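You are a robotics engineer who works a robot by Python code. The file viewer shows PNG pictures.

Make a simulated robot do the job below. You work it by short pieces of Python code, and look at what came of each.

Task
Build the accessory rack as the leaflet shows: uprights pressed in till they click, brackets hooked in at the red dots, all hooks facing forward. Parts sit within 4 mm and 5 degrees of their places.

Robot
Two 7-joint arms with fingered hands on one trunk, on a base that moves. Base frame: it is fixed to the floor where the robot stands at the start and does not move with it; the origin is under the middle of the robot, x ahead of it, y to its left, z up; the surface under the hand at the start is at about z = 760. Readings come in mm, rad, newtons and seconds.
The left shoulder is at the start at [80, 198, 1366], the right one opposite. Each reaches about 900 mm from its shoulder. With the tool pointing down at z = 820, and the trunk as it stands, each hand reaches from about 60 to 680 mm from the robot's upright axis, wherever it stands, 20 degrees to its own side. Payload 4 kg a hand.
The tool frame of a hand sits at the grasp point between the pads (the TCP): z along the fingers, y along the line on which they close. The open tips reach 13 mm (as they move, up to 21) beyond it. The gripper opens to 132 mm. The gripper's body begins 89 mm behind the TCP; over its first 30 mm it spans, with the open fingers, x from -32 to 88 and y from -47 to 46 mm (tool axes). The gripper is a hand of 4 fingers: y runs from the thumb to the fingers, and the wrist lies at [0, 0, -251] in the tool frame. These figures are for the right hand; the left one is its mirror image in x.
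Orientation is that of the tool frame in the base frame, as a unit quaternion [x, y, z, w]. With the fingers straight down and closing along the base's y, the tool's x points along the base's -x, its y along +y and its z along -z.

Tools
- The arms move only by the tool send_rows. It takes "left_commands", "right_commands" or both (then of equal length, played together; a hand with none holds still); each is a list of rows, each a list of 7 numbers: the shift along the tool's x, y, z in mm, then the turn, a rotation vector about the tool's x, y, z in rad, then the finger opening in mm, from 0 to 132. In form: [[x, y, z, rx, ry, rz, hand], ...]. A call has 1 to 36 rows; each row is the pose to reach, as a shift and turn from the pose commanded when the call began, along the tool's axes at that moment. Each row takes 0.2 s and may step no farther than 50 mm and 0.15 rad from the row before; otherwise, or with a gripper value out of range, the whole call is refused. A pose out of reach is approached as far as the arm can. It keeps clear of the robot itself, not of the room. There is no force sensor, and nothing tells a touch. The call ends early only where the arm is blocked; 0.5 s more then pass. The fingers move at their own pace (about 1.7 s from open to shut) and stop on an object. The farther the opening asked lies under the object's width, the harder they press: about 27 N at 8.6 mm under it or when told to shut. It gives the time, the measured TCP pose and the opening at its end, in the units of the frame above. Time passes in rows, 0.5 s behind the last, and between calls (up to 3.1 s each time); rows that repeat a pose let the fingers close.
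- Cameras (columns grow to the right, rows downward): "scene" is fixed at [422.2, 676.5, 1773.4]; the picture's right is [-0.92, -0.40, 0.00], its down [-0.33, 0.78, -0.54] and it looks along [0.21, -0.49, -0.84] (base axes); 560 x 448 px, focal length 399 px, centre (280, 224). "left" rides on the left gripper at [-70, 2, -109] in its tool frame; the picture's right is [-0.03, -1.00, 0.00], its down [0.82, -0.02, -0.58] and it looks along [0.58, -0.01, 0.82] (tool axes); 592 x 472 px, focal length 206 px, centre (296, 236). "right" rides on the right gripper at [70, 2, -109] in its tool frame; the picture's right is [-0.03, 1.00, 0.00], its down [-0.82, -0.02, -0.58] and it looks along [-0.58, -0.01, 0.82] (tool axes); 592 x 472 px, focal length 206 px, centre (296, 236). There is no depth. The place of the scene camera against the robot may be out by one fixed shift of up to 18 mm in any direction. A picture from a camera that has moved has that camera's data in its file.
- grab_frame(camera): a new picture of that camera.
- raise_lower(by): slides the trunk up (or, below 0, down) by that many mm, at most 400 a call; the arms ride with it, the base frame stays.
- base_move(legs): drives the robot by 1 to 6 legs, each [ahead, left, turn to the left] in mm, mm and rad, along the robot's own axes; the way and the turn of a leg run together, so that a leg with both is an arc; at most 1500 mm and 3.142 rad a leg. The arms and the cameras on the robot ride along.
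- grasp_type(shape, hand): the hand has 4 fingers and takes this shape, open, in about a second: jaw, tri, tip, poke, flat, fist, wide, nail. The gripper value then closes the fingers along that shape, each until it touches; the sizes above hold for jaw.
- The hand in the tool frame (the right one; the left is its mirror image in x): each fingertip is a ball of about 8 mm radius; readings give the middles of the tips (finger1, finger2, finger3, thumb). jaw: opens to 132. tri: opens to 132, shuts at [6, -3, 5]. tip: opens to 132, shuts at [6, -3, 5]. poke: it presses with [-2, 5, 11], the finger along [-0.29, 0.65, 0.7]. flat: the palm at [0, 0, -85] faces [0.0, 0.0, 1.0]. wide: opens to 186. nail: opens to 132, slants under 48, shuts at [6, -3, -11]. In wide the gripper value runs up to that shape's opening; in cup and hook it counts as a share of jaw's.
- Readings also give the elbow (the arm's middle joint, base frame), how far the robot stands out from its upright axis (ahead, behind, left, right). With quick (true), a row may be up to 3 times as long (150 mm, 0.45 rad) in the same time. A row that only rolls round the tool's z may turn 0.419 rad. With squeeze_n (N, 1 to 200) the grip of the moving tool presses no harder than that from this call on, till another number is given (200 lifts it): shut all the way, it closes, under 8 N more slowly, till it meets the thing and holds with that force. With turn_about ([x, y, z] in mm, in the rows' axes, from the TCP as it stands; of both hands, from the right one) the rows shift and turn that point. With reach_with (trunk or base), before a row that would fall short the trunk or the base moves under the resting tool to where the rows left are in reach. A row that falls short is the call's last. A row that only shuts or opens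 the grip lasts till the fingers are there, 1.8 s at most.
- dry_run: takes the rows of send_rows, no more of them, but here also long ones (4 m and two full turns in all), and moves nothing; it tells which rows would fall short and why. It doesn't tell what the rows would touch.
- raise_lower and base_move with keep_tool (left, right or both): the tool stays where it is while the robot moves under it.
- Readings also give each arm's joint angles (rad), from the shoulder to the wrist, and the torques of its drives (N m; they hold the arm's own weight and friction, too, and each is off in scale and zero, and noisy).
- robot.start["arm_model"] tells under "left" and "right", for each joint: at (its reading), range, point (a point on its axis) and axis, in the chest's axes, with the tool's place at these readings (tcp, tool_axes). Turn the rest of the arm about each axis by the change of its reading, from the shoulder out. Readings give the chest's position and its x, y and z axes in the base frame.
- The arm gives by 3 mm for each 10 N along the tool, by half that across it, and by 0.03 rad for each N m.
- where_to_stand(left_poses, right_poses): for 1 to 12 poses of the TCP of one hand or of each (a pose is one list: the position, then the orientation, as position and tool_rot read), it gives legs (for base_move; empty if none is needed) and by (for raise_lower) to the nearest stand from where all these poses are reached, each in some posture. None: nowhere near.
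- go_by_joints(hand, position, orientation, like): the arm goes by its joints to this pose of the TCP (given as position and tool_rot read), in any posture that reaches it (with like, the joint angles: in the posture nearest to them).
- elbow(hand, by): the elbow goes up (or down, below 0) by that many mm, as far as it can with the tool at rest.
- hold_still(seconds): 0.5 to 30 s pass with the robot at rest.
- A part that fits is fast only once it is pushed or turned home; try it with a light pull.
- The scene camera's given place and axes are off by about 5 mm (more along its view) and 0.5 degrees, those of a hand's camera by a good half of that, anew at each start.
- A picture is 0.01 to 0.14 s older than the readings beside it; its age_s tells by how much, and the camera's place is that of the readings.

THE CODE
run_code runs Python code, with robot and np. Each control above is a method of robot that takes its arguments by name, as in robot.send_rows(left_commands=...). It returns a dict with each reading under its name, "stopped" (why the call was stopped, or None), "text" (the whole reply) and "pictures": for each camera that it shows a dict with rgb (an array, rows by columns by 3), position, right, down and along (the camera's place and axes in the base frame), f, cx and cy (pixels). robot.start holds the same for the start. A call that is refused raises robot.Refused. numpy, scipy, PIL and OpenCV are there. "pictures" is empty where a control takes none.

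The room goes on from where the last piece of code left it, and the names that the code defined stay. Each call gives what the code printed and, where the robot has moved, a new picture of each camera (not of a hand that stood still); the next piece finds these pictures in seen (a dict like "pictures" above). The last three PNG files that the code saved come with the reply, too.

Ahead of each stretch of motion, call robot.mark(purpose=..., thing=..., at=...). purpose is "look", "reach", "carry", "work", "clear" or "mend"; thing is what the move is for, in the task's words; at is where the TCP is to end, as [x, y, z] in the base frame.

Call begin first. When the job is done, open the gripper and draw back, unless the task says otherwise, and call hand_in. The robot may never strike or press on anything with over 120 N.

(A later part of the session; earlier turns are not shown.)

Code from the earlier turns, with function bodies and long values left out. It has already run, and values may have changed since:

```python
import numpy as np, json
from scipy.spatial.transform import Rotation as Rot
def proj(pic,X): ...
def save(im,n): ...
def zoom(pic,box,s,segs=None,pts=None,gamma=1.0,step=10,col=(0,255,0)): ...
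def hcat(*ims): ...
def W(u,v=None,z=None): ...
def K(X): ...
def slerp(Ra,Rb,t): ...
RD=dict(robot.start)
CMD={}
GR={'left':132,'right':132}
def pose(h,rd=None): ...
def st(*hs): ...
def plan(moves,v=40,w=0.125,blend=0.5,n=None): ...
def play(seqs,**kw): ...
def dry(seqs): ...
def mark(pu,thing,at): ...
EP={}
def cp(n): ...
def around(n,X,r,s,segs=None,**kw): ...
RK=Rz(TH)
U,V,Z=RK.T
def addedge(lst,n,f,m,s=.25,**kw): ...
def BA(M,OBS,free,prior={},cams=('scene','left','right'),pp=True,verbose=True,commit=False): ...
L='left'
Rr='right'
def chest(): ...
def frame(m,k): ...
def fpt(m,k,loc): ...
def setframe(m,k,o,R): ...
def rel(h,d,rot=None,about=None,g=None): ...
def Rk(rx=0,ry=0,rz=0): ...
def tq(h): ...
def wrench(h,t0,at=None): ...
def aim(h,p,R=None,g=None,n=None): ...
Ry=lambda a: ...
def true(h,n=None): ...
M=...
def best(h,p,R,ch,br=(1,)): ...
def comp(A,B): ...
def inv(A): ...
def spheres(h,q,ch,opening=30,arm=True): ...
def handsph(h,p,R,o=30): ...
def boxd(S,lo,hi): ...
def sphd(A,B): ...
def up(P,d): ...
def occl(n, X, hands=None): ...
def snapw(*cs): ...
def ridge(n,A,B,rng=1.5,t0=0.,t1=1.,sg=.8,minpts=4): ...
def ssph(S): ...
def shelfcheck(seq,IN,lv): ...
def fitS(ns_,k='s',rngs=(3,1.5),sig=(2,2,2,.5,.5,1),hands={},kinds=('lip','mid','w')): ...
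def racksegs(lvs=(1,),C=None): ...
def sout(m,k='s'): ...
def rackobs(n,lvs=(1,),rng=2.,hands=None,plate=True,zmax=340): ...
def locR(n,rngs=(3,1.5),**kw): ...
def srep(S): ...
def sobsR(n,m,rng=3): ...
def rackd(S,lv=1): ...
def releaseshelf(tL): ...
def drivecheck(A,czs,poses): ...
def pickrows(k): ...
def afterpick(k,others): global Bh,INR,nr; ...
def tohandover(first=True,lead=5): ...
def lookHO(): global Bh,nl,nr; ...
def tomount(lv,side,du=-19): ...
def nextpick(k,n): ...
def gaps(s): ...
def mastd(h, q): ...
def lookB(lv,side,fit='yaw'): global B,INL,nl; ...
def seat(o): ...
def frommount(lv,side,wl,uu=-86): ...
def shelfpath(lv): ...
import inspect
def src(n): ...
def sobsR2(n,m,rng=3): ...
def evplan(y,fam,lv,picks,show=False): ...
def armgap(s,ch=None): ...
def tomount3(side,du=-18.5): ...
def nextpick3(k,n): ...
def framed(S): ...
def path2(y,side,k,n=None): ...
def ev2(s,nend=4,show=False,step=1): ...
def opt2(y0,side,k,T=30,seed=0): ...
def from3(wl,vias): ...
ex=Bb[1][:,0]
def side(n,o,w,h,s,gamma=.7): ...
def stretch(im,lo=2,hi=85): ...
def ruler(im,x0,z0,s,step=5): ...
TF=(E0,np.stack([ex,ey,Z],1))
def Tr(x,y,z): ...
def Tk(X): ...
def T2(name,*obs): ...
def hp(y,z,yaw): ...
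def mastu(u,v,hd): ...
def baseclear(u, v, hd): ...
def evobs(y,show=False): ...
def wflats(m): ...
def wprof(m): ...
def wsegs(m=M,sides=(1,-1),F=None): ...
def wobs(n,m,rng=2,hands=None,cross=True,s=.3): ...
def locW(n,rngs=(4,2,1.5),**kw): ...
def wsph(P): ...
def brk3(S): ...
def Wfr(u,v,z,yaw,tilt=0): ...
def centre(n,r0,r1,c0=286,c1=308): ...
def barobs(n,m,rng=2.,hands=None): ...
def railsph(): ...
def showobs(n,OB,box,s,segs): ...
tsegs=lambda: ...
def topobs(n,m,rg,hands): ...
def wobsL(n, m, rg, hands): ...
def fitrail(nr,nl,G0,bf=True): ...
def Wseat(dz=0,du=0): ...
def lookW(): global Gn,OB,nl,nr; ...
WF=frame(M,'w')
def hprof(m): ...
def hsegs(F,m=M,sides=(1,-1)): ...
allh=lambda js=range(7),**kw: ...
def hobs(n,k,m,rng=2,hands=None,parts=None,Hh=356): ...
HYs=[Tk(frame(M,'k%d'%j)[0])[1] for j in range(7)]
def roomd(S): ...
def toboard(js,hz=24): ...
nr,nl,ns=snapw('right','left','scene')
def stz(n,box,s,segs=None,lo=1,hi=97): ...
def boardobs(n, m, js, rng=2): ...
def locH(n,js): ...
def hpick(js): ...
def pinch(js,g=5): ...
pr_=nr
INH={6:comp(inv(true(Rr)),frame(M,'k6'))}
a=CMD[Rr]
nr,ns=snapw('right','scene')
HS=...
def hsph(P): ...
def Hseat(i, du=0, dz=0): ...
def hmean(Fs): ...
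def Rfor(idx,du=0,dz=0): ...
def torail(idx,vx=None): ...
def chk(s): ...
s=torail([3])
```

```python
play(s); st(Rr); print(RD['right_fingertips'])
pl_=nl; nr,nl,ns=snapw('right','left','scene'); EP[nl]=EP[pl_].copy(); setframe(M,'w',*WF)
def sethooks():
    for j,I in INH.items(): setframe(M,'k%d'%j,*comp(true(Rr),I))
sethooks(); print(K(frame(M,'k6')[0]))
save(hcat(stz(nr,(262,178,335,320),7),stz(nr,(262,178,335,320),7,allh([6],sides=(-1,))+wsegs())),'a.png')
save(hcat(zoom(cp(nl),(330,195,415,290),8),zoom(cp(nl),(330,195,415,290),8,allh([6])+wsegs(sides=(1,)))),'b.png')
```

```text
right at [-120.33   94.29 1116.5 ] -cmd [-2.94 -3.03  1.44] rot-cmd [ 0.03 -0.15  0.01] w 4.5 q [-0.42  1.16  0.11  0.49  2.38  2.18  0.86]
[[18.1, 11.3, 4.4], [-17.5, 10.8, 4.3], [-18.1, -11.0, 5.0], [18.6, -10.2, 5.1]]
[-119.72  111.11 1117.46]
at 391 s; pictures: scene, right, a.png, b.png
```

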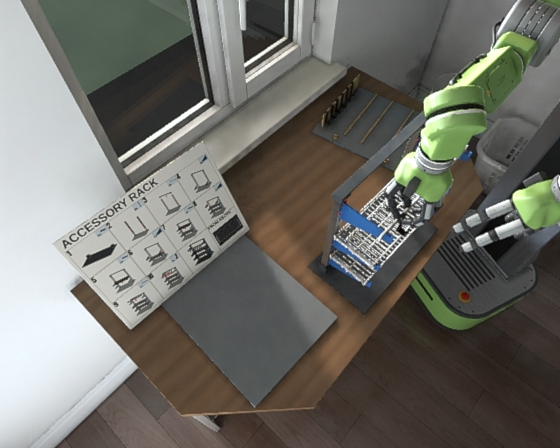

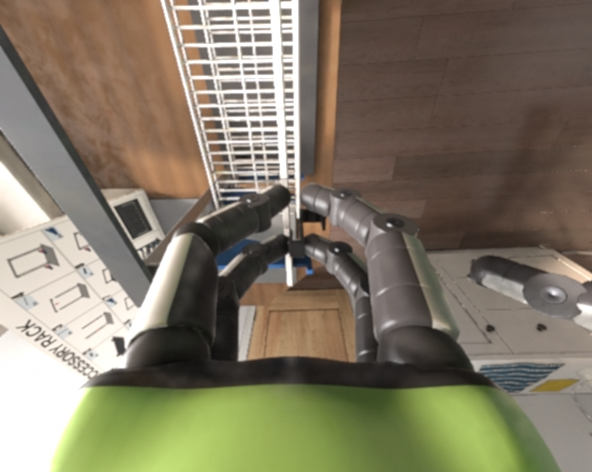

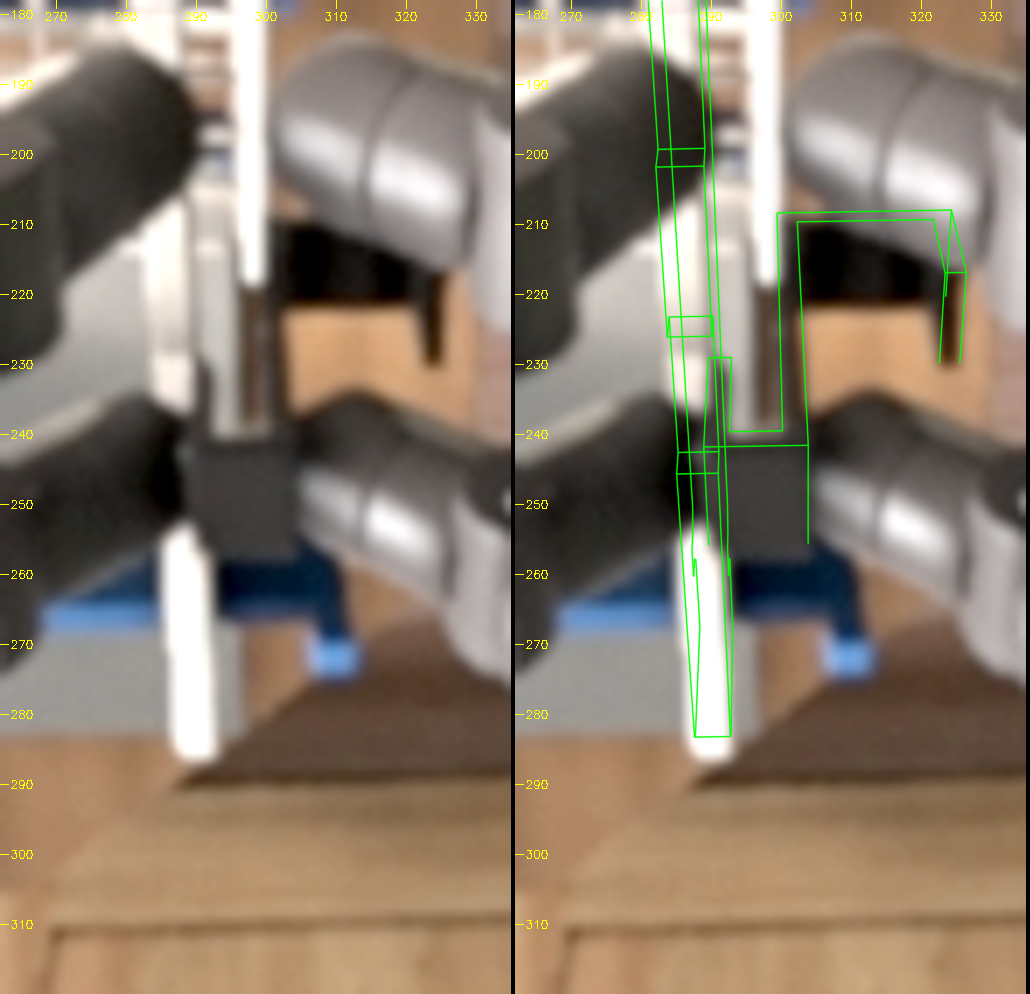

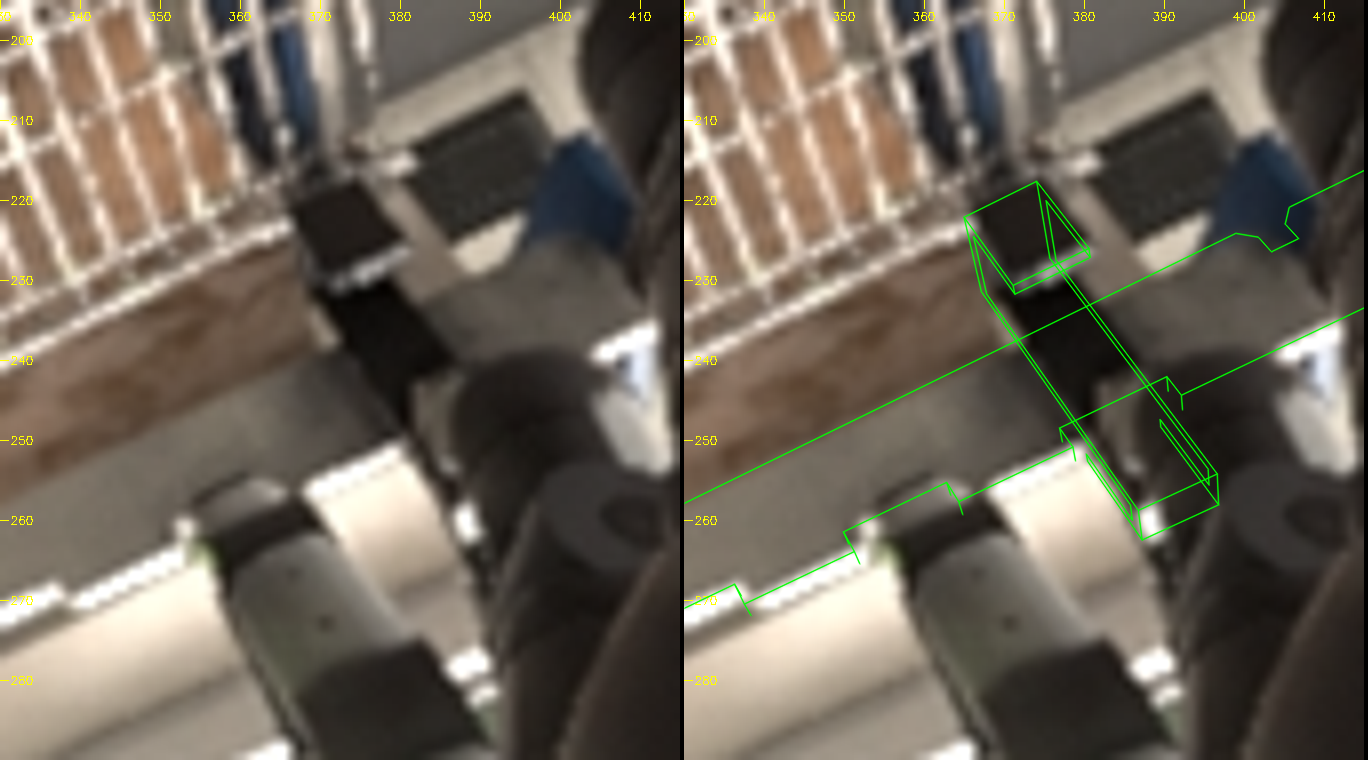

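```python
from scipy.ndimage import grey_opening
def wobsR(n,m,rg,hands):
    # rail top seen from above; thin shelf wires are wiped out first
    ob=[]; c=cp(n); c2=dict(c); c2['rgb']=grey_opening(c['rgb'],size=(9,1,1)); R=frame(m,'w')[1]
    def vis(X): q=proj(c,X); return 6<q[1]<350 and (X-c['position'])@c['along']>20 and not occl(n,X,hands)
    for i in range(15):
        for sd in(1,-1):
            def f(m,i=i,sd=sd): a,b,z=wflats(m)[i]; return fpt(m,'w',[a+3,sd*m['wT']/2,z]),fpt(m,'w',[b-3,sd*m['wT']/2,z])
            A,B_=f(m)
            if vis(A) and vis(B_) and vis((A+B_)/2):
                a,b=proj(c,A),proj(c,B_); d=b-a; pol=np.sign((proj(c,A-R[:,1]*sd)-a)@np.array([-d[1],d[0]]))
                addedge(ob,n,f,m,s=.45 if a[1]<200 else .3,rng=rg,pol=pol,t0=0,t1=1,pic=c2 if a[1]<215 else c)
    for i in range(2,15,2):   # far walls of the notches: dark wall, then the bright tooth
        def f(m,i=i): x=wflats(m)[i][0]; return fpt(m,'w',[x,-1.,0]),fpt(m,'w',[x,1.,0])
        A,B_=f(m)
        if vis(A) and proj(c,A)[1]>200: addedge(ob,n,f,m,s=.7,rng=rg+1,pol=1 if proj(c,B_)[0]>proj(c,A)[0] else -1,t0=0,t1=1,minpts=2)
    f=lambda m:(fpt(m,'w',[m['wL']/2-1.5,-1,0]),fpt(m,'w',[m['wL']/2-1.5,1,0])); A,B_=f(m)
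    if vis(A): addedge(ob,n,f,m,s=.7,rng=rg+1,pol=-1 if proj(c,B_)[0]>proj(c,A)[0] else 1,t0=0,t1=1,minpts=2)
    return ob
def wstepsL(n,m,rg,hands):
    ob=[]; c=cp(n)
    for i in range(1,15):
        def f(m,i=i):
            x=wflats(m)[i][0]+(.7 if i%2 else -.7); return fpt(m,'w',[x,m['wT']/2,-3.6]),fpt(m,'w',[x,m['wT']/2,-.4])
        A,B_=f(m)
        if not occl(n,A,hands) and proj(c,A)[1]<345:
            a,b=proj(c,A),proj(c,B_); d=b-a; pol=np.sign((proj(c,A+V)-a)@np.array([-d[1],d[0]]))*(1 if i%2 else -1)
            addedge(ob,n,f,m,s=.5,rng=rg,pol=pol,t0=0,t1=1,minpts=2)
    return ob
def hobsL(n,k,m,rg,hands):
    ob=[]; c=cp(n)
    for sd in(1,-1):
        for nm,g in(('lip',lambda m,sd=sd:([-m['hD']/2-m['hJ']+1,sd*m['hW']/2,-m['hH']+2],[-m['hD']/2-m['hJ']+1,sd*m['hW']/2,-m['hH']+12])),('shank',lambda m,sd=sd:([-m['hD']/2+1,sd*m['hW']/2,-28],[-m['hD']/2+1,sd*m['hW']/2,-17]))):
            f=lambda m,g=g:tuple(fpt(m,k,x) for x in g(m)); A,B_=f(m)
            if not occl(n,A) and not occl(n,B_):
                a,b=proj(c,A),proj(c,B_); d=b-a; pol=np.sign((proj(c,A+V*sd)-a)@np.array([-d[1],d[0]])); addedge(ob,n,f,m,s=.4,rng=rg,pol=pol,t0=0,t1=1)
    f=lambda m:(fpt(m,k,[-m['hD']/2-m['hJ']+m['hT']/2,-4,-m['hH']+m['hL']]),fpt(m,k,[-m['hD']/2-m['hJ']+m['hT']/2,4,-m['hH']+m['hL']]))
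    if not occl(n,f(m)[0]):
        e=ridge(n,*f(m),rng=rg+.5,sg=.8)
        if e is not None: ob.append((n,f,e,.4))
    return ob
def anchor(n,k,F,s=.6):
    c=cp(n); return [(n,lambda m,X=X:fpt(m,k,X),proj(c,F[0]+F[1]@X),s) for X in np.array([[5,-6,0],[-5,-6,0],[5,6,0],[-5,6,0],[-24,6,-32],[-3,-6,-47.]])]
def fithooks(idx,free_w=False):
    js=list(INH); hs=handsph(Rr,*true(Rr),5); sethooks(); AN=sum([anchor(nr,'k%d'%j,frame(M,'k%d'%j)) for j in js],[])
    for rg in(2.5,1.5):
        HS_=np.vstack([hsph(true(Rr)),hung()]); oc=np.vstack([railsph(),hs,HS_])
        OB=topobs(nr,M,rg,np.vstack([railsph(),HS_]))+topobs(nl,M,rg,oc)+wobsR(nr,M,rg,HS_)+wobsL(nl,M,rg,np.vstack([hs,HS_]))+wstepsL(nl,M,rg,np.vstack([hs,HS_]))+AN
        pr={}
        for j in js:
            k='k%d'%j; OB+=hobsL(nl,k,M,rg,hs); pr.update({k+a:(M[k+a],s_) for a,s_ in(('x',5),('y',5),('z',5),('rx',1.5),('ry',1.5))})
        if free_w: pr.update({'wx':(-112.2,.3),'wy':(0,1),'wz':(1099.3,.4),'wrz':(90,.1)})
        m,rs=BA(M,OB,list(pr),pr,cams=(),pp=[nr,nl],commit=True,verbose=rg<2); M.update(m)
    for n in(nr,nl): print(n,(RK.T@EP[n][:3]).round(2),(RK.T@EP[n][3:]).round(2),sum(o[0]==n for o in OB))
    global WF; WF=frame(M,'w')
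    for j,i in zip(js,idx): print('hook',j,'- seat',(K(frame(M,'k%d'%j)[0])-K(Hseat(i)[0])).round(2),'lip tip',(K(fpt(M,'k%d'%j,[0,0,-15]))-K(Hseat(i)[0])).round(2))
    return OB
HUNG={}
def hung(): return np.vstack([np.zeros((0,4))]+[np.c_[F[0]+HS[:,:3]@F[1].T,HS[:,3]] for F in HUNG.values()])
EP[nr]=EP['R65'].copy(); OB=fithooks([3],True)
save(hcat(showobs(nr,OB,np.array((262,0,335,320)),4,allh([6],sides=(-1,))+wsegs()),stz(nr,(272,198,330,295),11,allh([6],sides=(-1,))+wsegs())),'a.png')
save(showobs(nl,OB,np.array((220,195,415,340)),7,allh([6])+wsegs(sides=(1,))),'b.png')
```

```text
k6x=-119.56(0.24) k6y=109.81(0.47) k6z=1116.95(0.49) k6rx=0.98(0.59) k6ry=0.12(0.54) wx=-112.46(0.18) wy=0.25(0.33) wz=1099.42(0.20) wrz=89.97(0.08)
rms {'L116': 0.55, 'R69': 0.71}
R69 [-0.01 -1.29 -0.42] [-0.88  0.94 -2.5 ] 30
L116 [-0.91 -2.13 -0.12] [-3.28 -2.62  0.01] 63
hook 6 - seat [-7.17 -3.87 19.62] lip tip [-7.2  -3.61  4.63]
at 391 s; pictures: a.png, b.png
```

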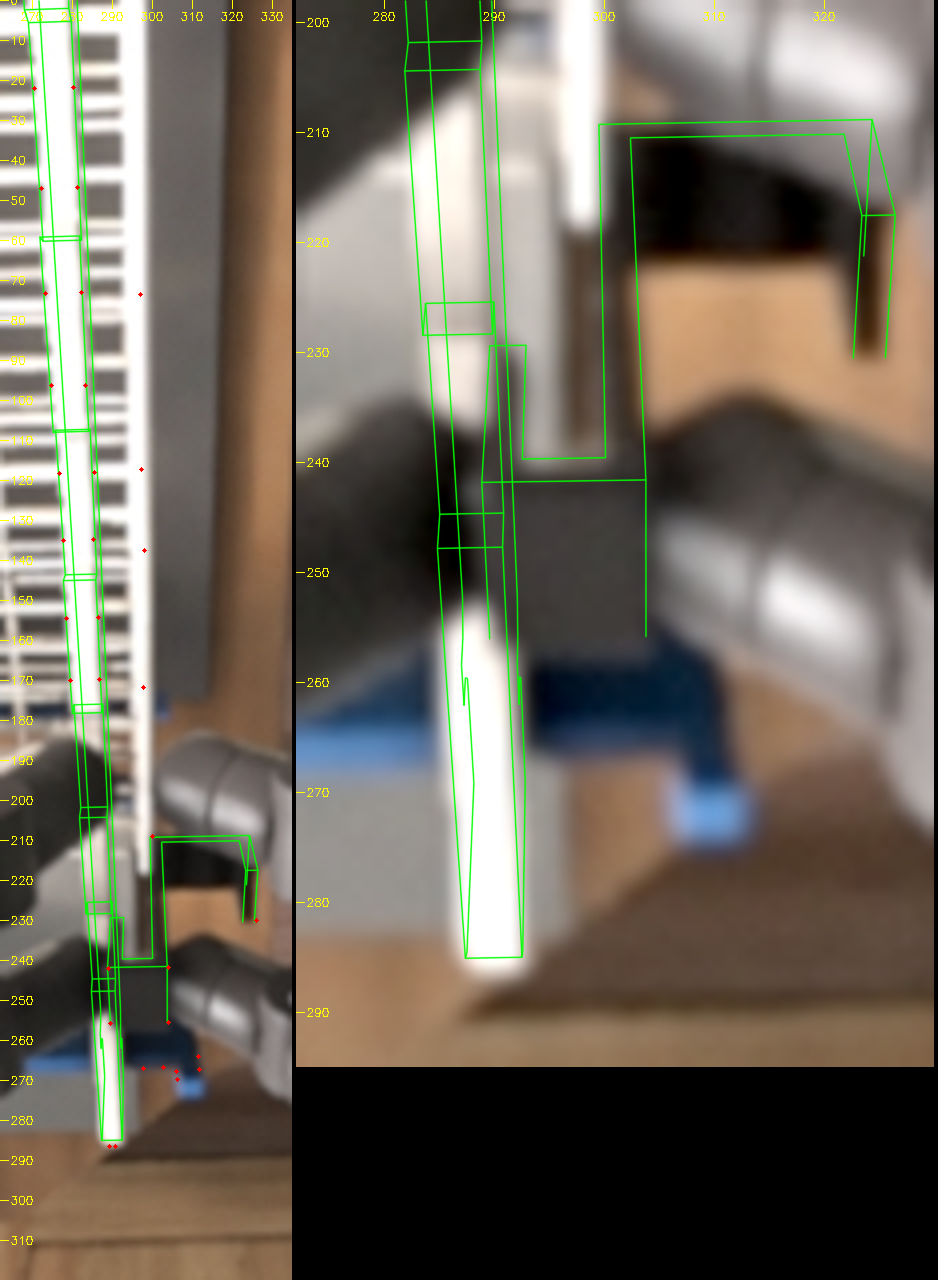

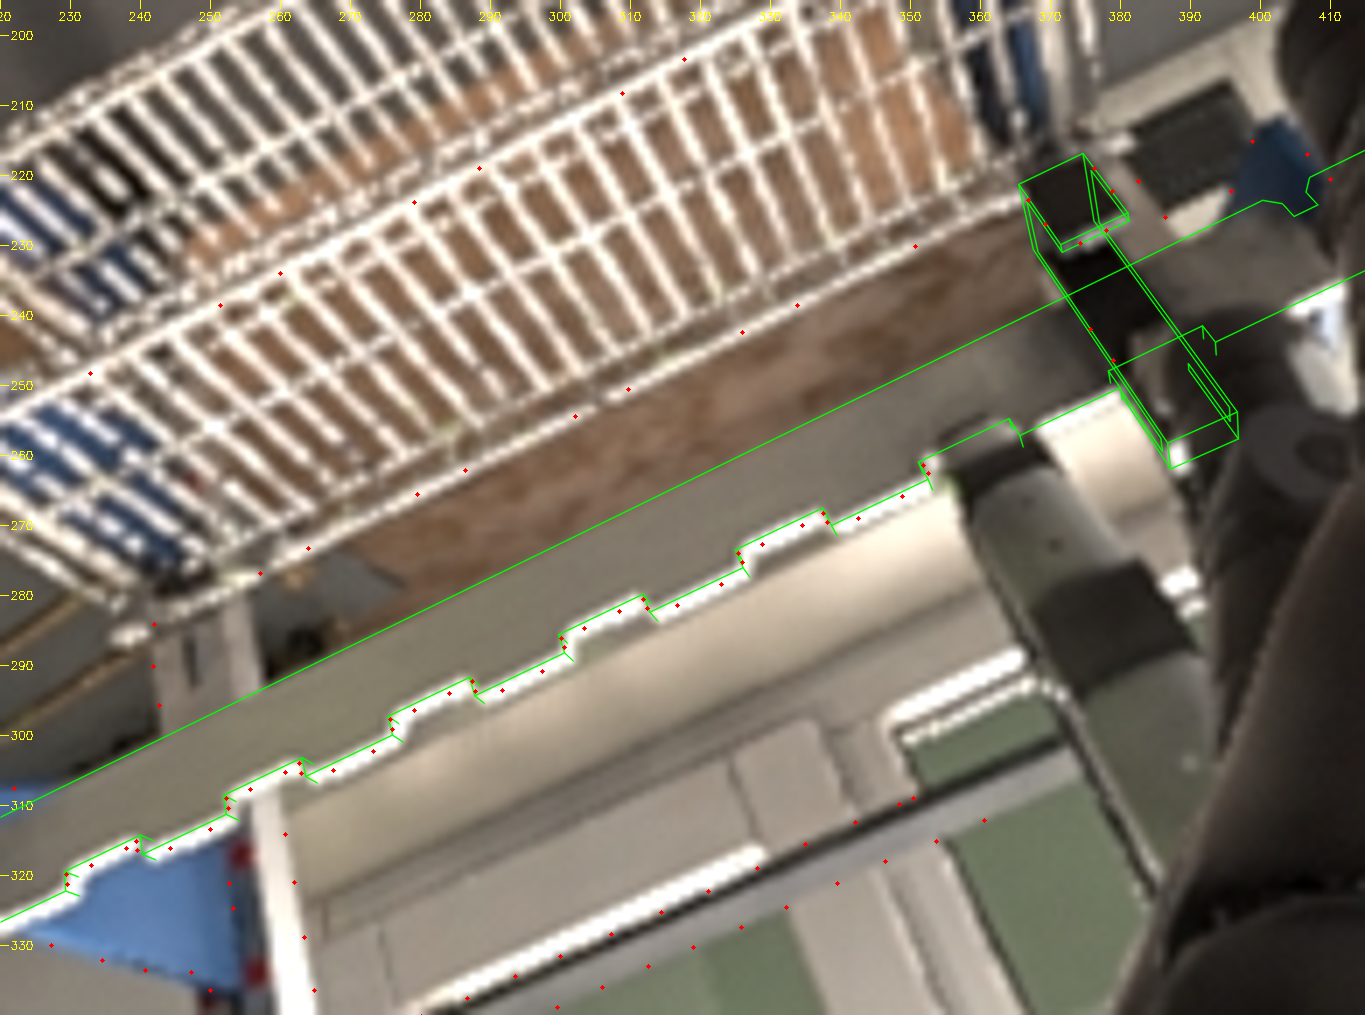

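```python
t0=tq(Rr); mark('work','hook',Rfor([3])[0])
play({Rr:[(*rel(Rr,d)[:2],5) for d in([1.8,1.8,-.5],[5,2.8,-1.5],[6.7,2.8,-2])]}); st(Rr); print(wrench(Rr,t0))
def lookK(idx,box=(272,198,330,295)):
    global nr,nl,OB
    pr_,pl_=nr,nl; nr,nl=snapw('right','left'); EP[nr]=EP.get(pr_,np.zeros(6)).copy(); EP[nl]=EP[pl_].copy(); OB=fithooks(idx)
    sg=allh(list(INH),sides=(-1,))+wsegs(); save(hcat(stz(nr,box,9),stz(nr,box,9,sg)),'a.png')
    c=proj(cp(nl),np.mean([Hseat(i)[0] for i in idx],0)-Z*12); bx=(c[0]-42,c[1]-42,c[0]+42,c[1]+38)
    save(hcat(zoom(cp(nl),bx,8,gamma=.7),zoom(cp(nl),bx,8,allh(list(INH))+wsegs(sides=(1,)),gamma=.7)),'b.png')
lookK([3])
```

```text
right at [-112.11  100.05 1114.2 ] -cmd [-1.42 -0.06  1.14] rot-cmd [ 0.03 -0.15  0.01] w 4.5 q [-0.41  1.22  0.04  0.45  2.41  2.12  0.89]
(array([-0.06,  0.12, -0.67]), array([ 0.06, -0.1 , -0.02]))
k6x=-112.47(0.23) k6y=113.61(0.40) k6z=1113.80(0.43) k6rx=1.07(0.58) k6ry=0.10(0.53)
rms {'L117': 0.56, 'R70': 0.81}
R70 [-0.59 -2.53 -1.06] [-1.06 -0.07 -3.19] 28
L117 [-0.79 -2.29 -0.28] [-3.01 -2.77  0.03] 64
hook 6 - seat [-0.07 -0.07 16.47] lip tip [-0.1   0.21  1.48]
at 392 s; pictures: scene, right, a.png, b.png
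```

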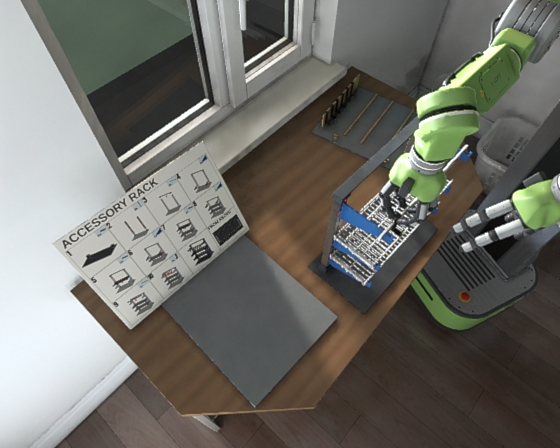

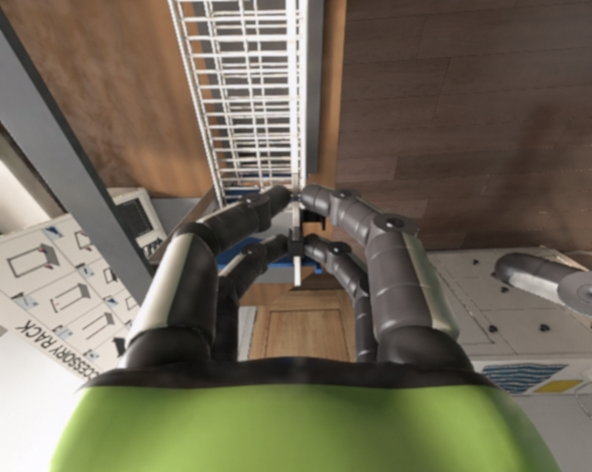

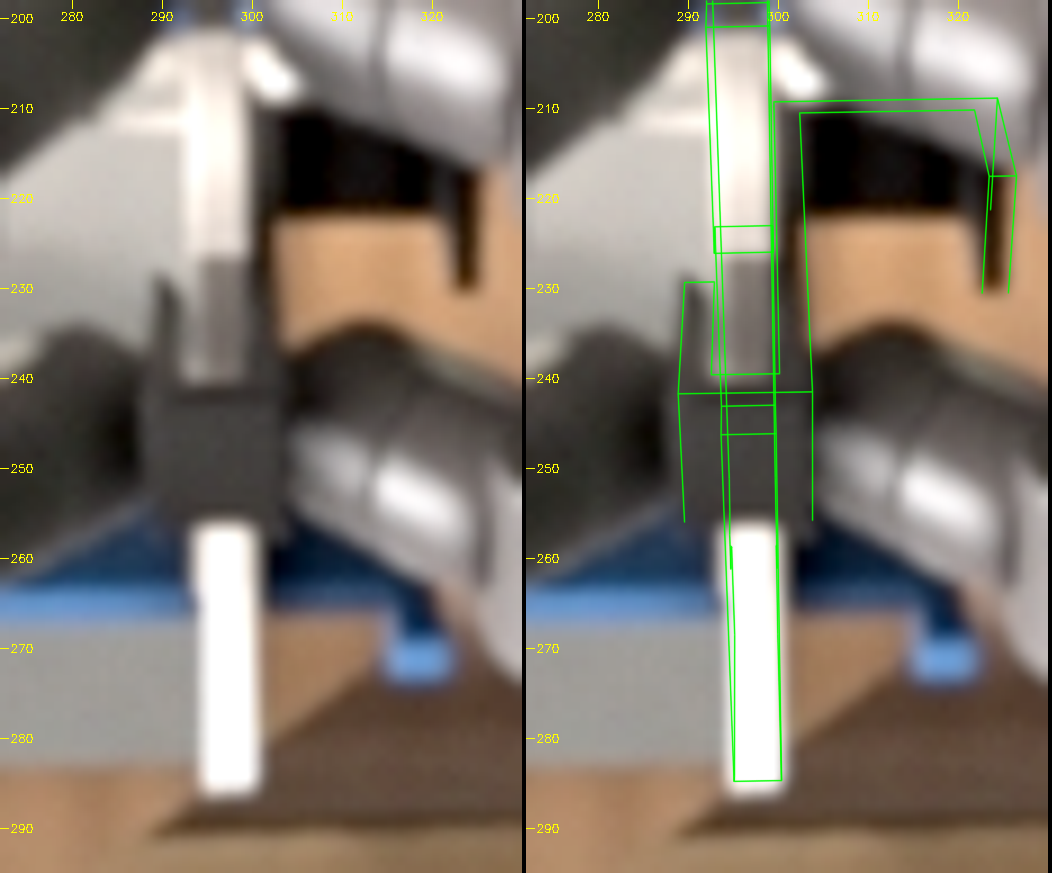

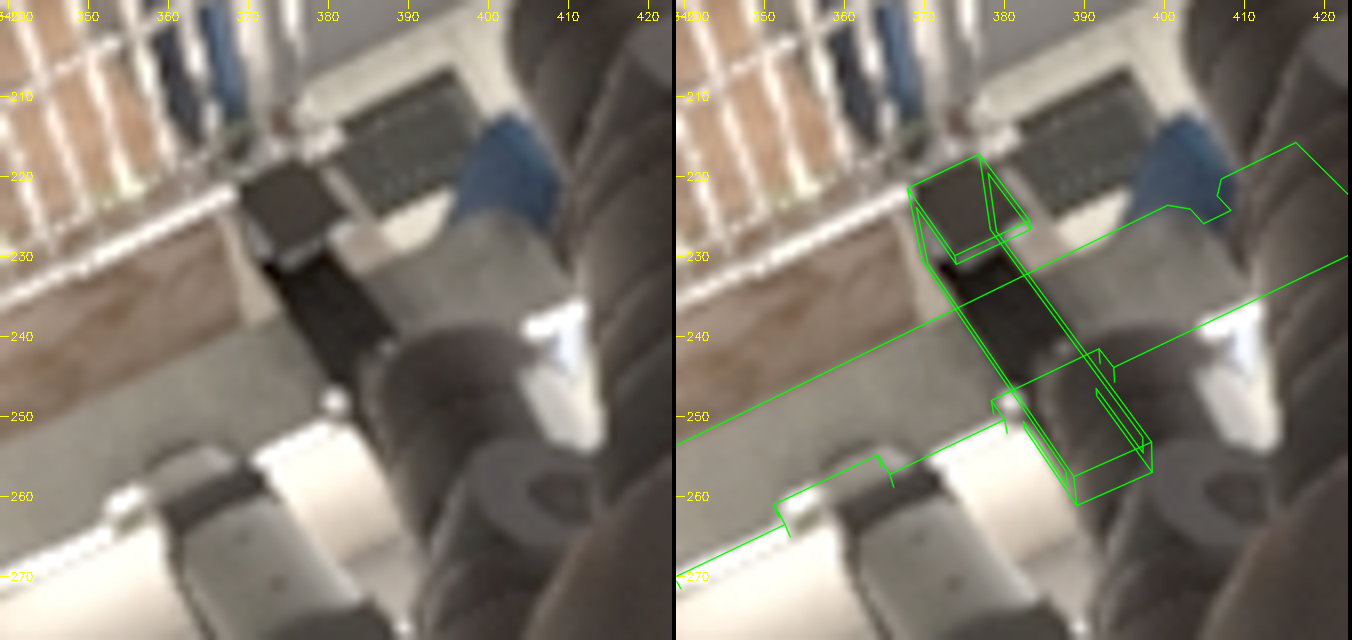

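```python
play({Rr:[(*rel(Rr,d)[:2],5) for d in([.4,0,-2.5],[.5,0,-7],[.3,0,-12.5],[0,0,-16.5],[0,0,-18])]}); st(Rr); print(wrench(Rr,t0)); print(RD['right_fingertips']); lookK([3])
```

```text
right at [-112.41  100.58 1095.2 ] -cmd [-1.72  0.47  0.14] rot-cmd [ 0.1  -0.06  0.17] w 4.9 q [-0.4   1.25 -0.03  0.43  2.46  2.04  0.93]
(array([ 1.35,  0.95, -2.68]), array([ 0.02, -0.13, -0.08]))
[[18.1, 11.3, 4.4], [-17.5, 10.8, 4.3], [-18.3, -10.2, 4.7], [18.6, -10.2, 5.1]]
k6x=-111.87(0.21) k6y=114.43(0.39) k6z=1096.50(0.48) k6rx=1.31(0.59) k6ry=-0.18(0.53)
rms {'L118': 0.65, 'R71': 1.2}
R71 [ 0.22 -1.57 -1.73] [ 0.08 -2.37 -5.7 ] 29
L118 [-0.92 -2.97 -0.08] [-2.8  -2.43  1.03] 65
hook 6 - seat [ 0.52  0.76 -0.82] lip tip [  0.57   1.1  -15.82]
at 393 s; pictures: scene, right, a.png, b.png
```

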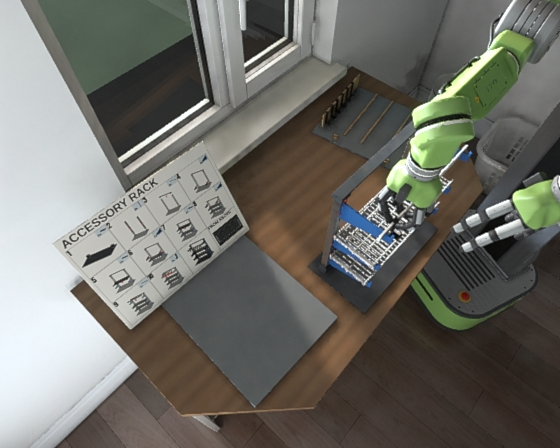

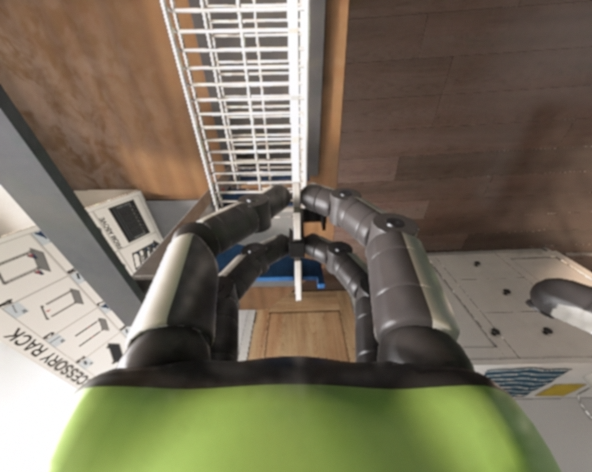

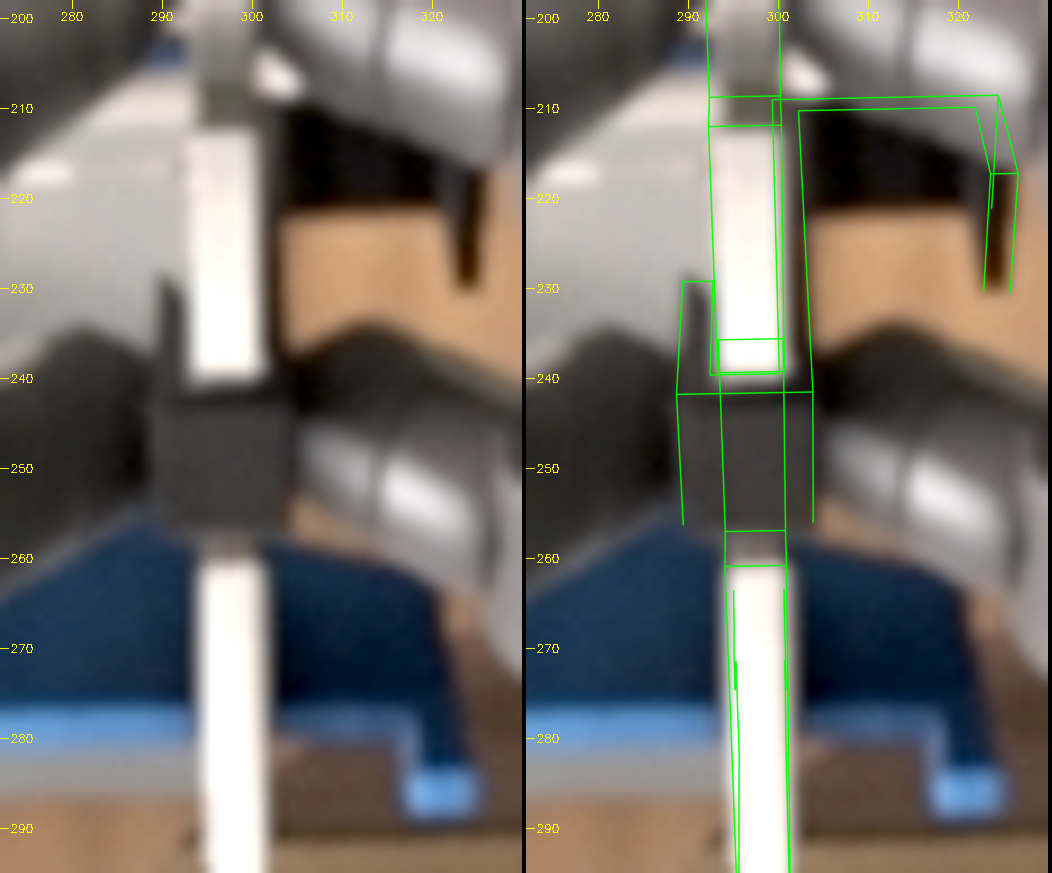

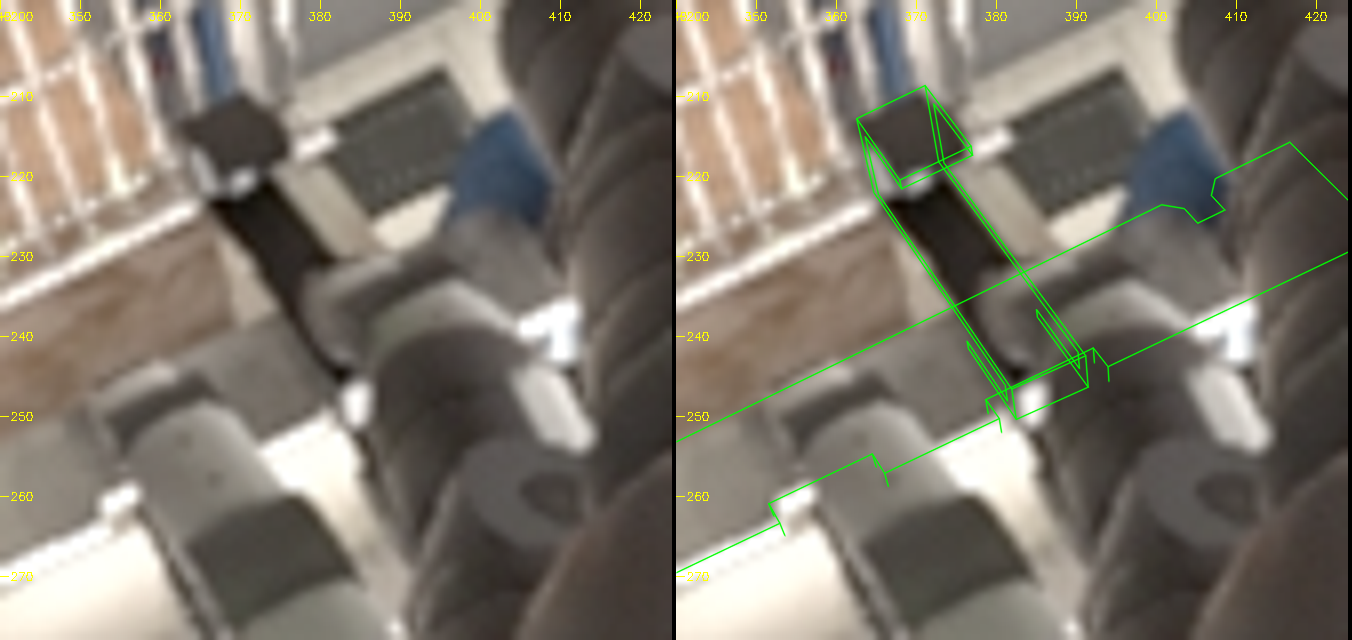

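```python
def toboard(js,hz=24):
    a=CMD[Rr]; P=hpick(js); k=K(a[0]); kp=K(P[0]); p=a[0].copy(); p[2]=max(p[2],pose(Rr)[0][2]-.5)
    first=[(p,a[1],21)]*2; CMD[Rr]=(p,a[1]); g=GR[Rr]; GR[Rr]=21
    vm=np.clip(k[1]-25,-10,50)
    s=plan({Rr:[(p+Z*32,a[1]),(W(-45,vm,1165),a[1]),(W(75,vm-35,1160),slerp(a[1],P[1],.2)),(W(kp[0]-45,kp[1]+45,930),slerp(a[1],P[1],.9)),up(P,hz)]})[Rr]; CMD[Rr]=a; GR[Rr]=g
    return {Rr:first+s}
def nexthooks(js,left):
    global nr,nl,ns,OB
    for j in INH: HUNG[j]=frame(M,'k%d'%j)
    s=toboard(js); r=dry(s); ch=chest()
    mg=min(best(Rr,*P[:2],ch)[1] for P in s[Rr]); fr=min(framed(handsph(Rr,*P)) for P in s[Rr]); print('margin %.2f frame %.0f'%(mg,fr))
    assert 'every row is in reach' in r['text'] and fr>18
    mark('clear','hook',s[Rr][3][0]); mark('reach','hook',hpick(js)[0]); play(s); st(Rr)
    pl_=nl; nr,nl,ns=snapw('right','left','scene'); EP[nl]=EP[pl_].copy(); EP[nr]=EP['R66'].copy(); OB=locH(nr,left); print(Tk(true(Rr)[0]),Tk(hpick(js)[0]))
    save(hcat(stz(nr,(272,150,335,300),7),stz(nr,(272,150,335,300),7,allh(left,sides=(-1,)))),'a.png')
    save(hcat(zoom(cp(nl),(215,195,415,340),6,gamma=.8)),'b.png')
nexthooks([5,4],range(6))
```

```text
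27 rows: every row is in reach
right fingertips at the last pose, as now bent (base frame): [[657.0, -509.0, 845.0], [663.0, -474.0, 845.0], [684.0, -477.0, 845.0], [677.0, -514.0, 845.0]]
margin 0.27 frame 26
right at [ 394.17 -434.23  850.8 ] -cmd [-0.66  1.08  2.2 ] rot-cmd [-0.06 -0.1   0.03] w 21.0 q [ 1.    0.27  0.51  0.68  2.61  1.74 -0.49]
R72 shift [ 1.22 -0.66  0.37] rot [3.03 0.21 2.32] sd [0.41 0.32 0.56 2.12 2.91 0.7 ] rms 1.16 n 20
[ 325.65 -202.36  851.09] [ 324.7  -203.27  824.6 ]
at 400 s; pictures: scene, right, a.png, b.png
```

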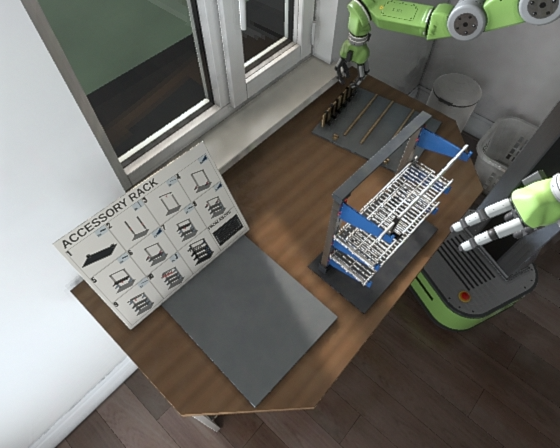

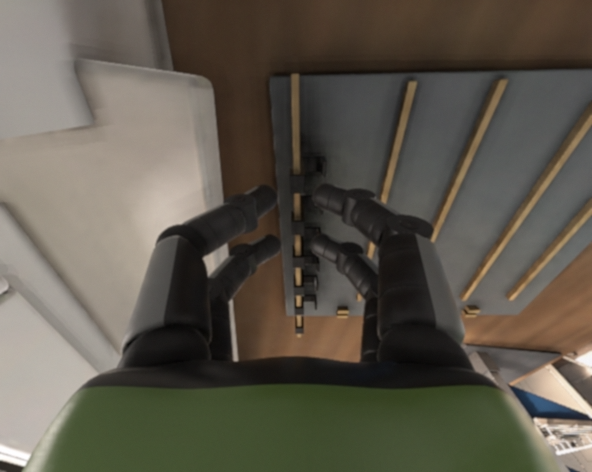

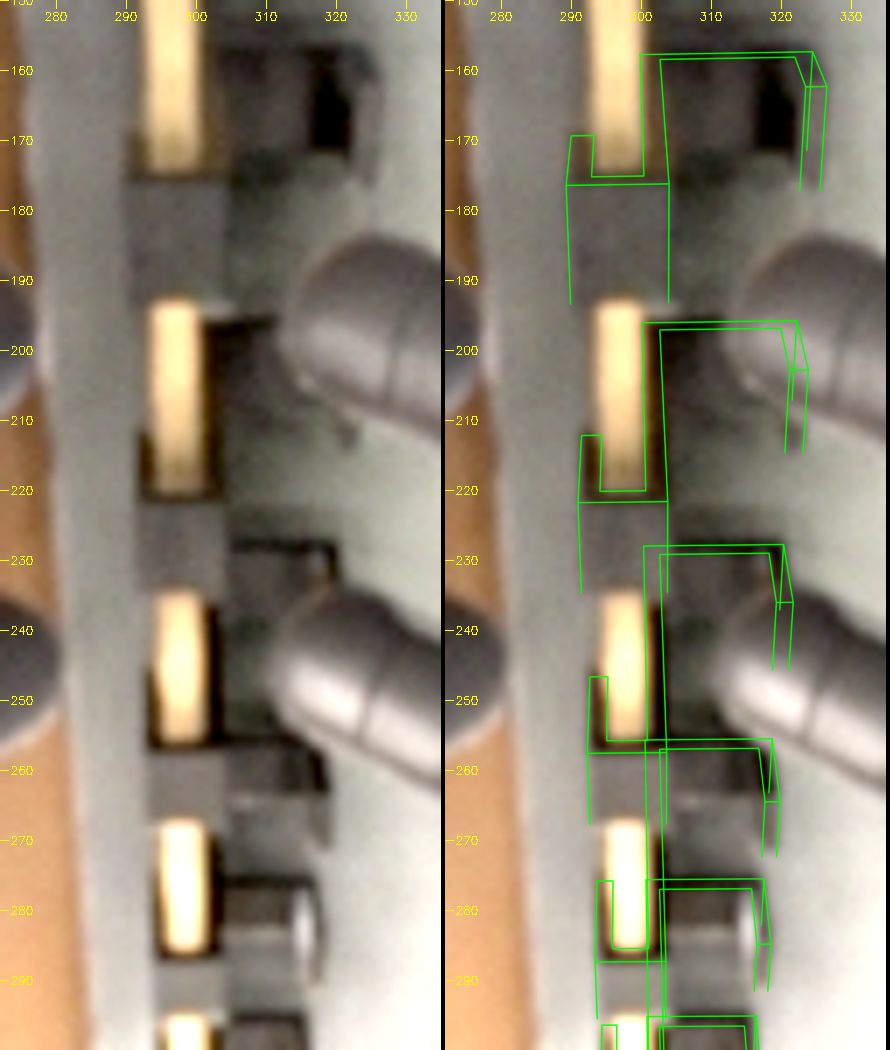

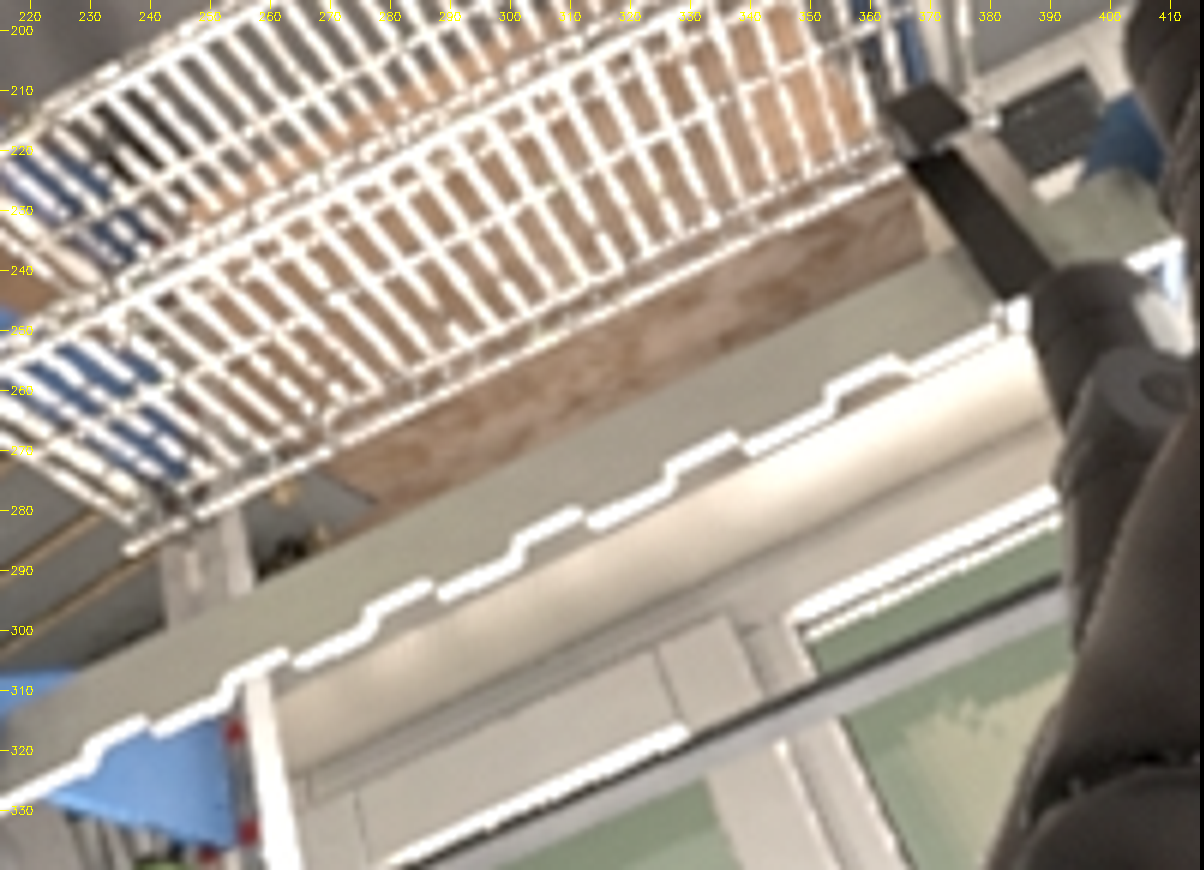

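```python
def takehooks(js,left,idx,g=3):
    global nr,INH,OB
    pinch(js,g); pr_=nr; nr,=snapw('right'); EP[nr]=EP[pr_].copy(); locH(nr,left); print(Tk(true(Rr)[0]))
    INH={j:comp(inv(true(Rr)),frame(M,'k%d'%j)) for j in js}; im0=stz(nr,(266,160,332,275),6,allh(js,sides=(-1,)))
    ft=np.array(RD['right_fingertips']); assert abs(Tk(true(Rr)[0])[2]-824.6)<3 and min(ft[0,1]-ft[3,1],ft[1,1]-ft[2,1])>20.5
    mark('carry','hook',Rfor(idx)[0]); a=CMD[Rr]
    play({Rr:[(a[0]+Z*d-ex*e,a[1],g) for d,e in((3,0),(10,0),(20,0),(34,1.5))]}); st(Rr); print(RD['right_fingertips'])
    nr,=snapw('right'); sethooks()
    save(hcat(im0,stz(nr,(266,160,332,275),6),stz(nr,(266,160,332,275),6,allh(js,sides=(-1,)))),'a.png')
takehooks([5,4],range(6),[1,2]); s=torail([1,2]); r=dry(s); chk(s)
```

```text
right at [ 392.83 -435.78  823.5 ] -cmd [-1.23  0.58  1.39] rot-cmd [-0.07 -0.09  0.08] w 7.4 q [ 1.    0.33  0.41  0.62  2.65  1.64 -0.45]
[[18.5, 9.8, 4.8], [-17.7, 11.2, 4.1], [-18.1, -9.8, 3.7], [19.0, -11.0, 4.5]]
R73 shift [ 1.57 -1.79  0.53] rot [4.55 0.52 1.02] sd [0.34 0.31 0.55 2.24 2.94 0.71] rms 1.48 n 17
[ 324.94 -204.07  824.97]
right at [ 393.53 -435.95  858.8 ] -cmd [0.95 0.67 2.69] rot-cmd [-0.12 -0.19  0.08] w 7.5 q [ 1.    0.25  0.54  0.69  2.59  1.78 -0.51]
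[[18.5, 9.8, 4.8], [-17.7, 11.2, 4.1], [-18.1, -9.8, 3.7], [19.3, -9.7, 5.2]]
28 rows: every row is in reach
right fingertips at the last pose, as now bent (base frame): [[341.0, 130.0, 1111.0], [352.0, 164.0, 1112.0], [372.0, 157.0, 1112.0], [359.0, 122.0, 1111.0]]
margin [0.36, 0.46, 0.52, 0.53, 0.53, 0.53, 0.53, 0.53, 0.43, 0.42, 0.42, 0.4, 0.39, 0.34, 0.29, 0.3, 0.3, 0.3, 0.3, 0.3, 0.3, 0.3, 0.3, 0.3, 0.3, 0.43, 0.43, 0.43]
hook-frame [431, 420, 396, 367, 339, 312, 286, 262, 239, 218, 201, 186, 173, 156, 139, 123, 103, 79, 54, 31, 25, 25, 44, 74, 105, 106, 101, 100]
hook-rail [122, 91, 61, 38, 27, 7, 4, 1]
left [245, 226, 194, 159, 124, 89, 54, 40, 39, 40] room 51
at 404 s; pictures: scene, right, a.png
```

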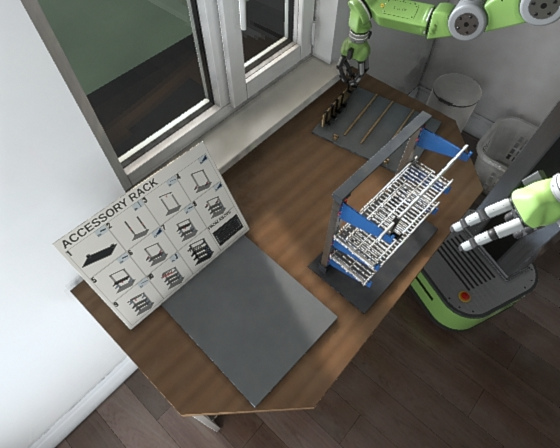

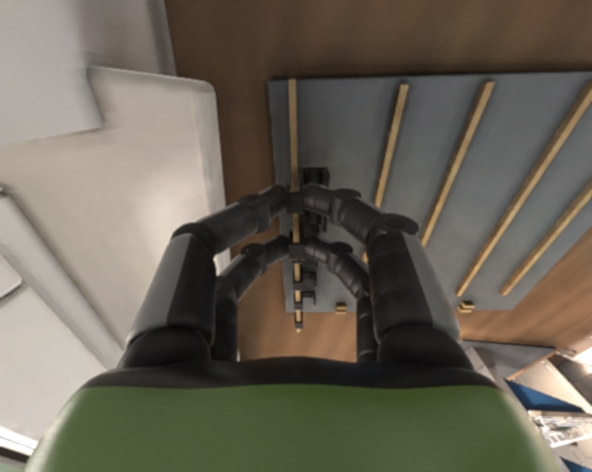

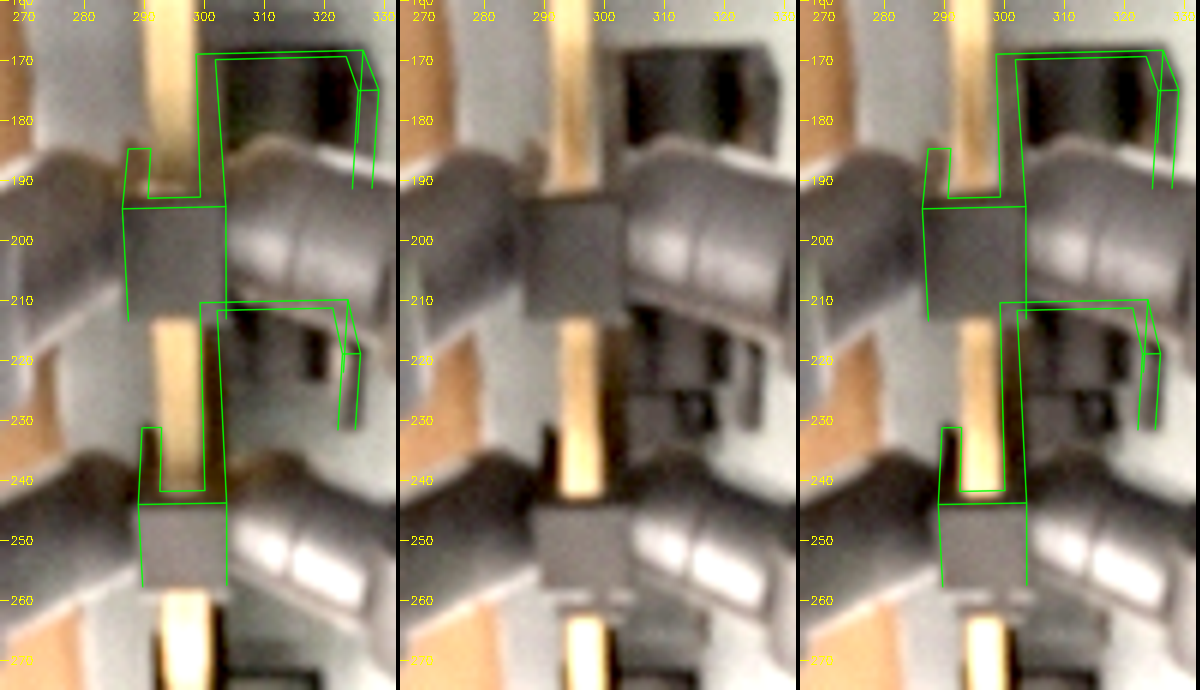

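```python
exec(inspect.getsource(torail).replace("P=Rfor(idx,-5,19);","P=Rfor(idx,-4.5,18.5); P=(P[0]+V*2.2,P[1]);"))
s=torail([1,2]); r=dry(s); assert 'every row is in reach' in r['text']
play(s); st(Rr); print(RD['right_fingertips']); EP[nr]=EP['R69'].copy(); BX=(272,160,335,290); lookK([1,2],BX)
```

```text
28 rows: every row is in reach
right fingertips at the last pose, as now bent (base frame): [[342.0, 132.0, 1110.0], [353.0, 166.0, 1111.0], [373.0, 159.0, 1111.0], [360.0, 124.0, 1110.0]]
right at [-118.32   58.4  1115.9 ] -cmd [-1.63  0.05  0.26] rot-cmd [ 0.04 -0.26  0.09] w 8.5 q [-0.42  0.88  0.29  0.78  2.13  2.53  0.63]
[[18.5, 9.8, 4.8], [-17.7, 11.2, 4.1], [-18.1, -9.8, 3.7], [18.1, -10.1, 4.1]]
k5x=-118.65(0.19) k5y=38.47(0.32) k5z=1118.46(0.43) k5rx=0.12(0.45) k5ry=-0.42(0.49) k4x=-118.51(0.21) k4y=74.10(0.37) k4z=1117.57(0.41) k4rx=0.26(0.54) k4ry=-0.25(0.53)
rms {'L120': 0.52, 'R75': 0.74}
R75 [-0.08 -1.93 -0.5 ] [-2.79  0.33 -3.95] 42
L120 [-1.02 -0.58 -0.14] [-3.35 -0.49  0.23] 61
hook 5 - seat [-6.22  0.41 20.81] lip tip [-6.11  0.45  5.81]
hook 4 - seat [-6.09 -1.77 20.09] lip tip [-6.03 -1.7   5.09]
at 411 s; pictures: scene, right, a.png, b.png
```

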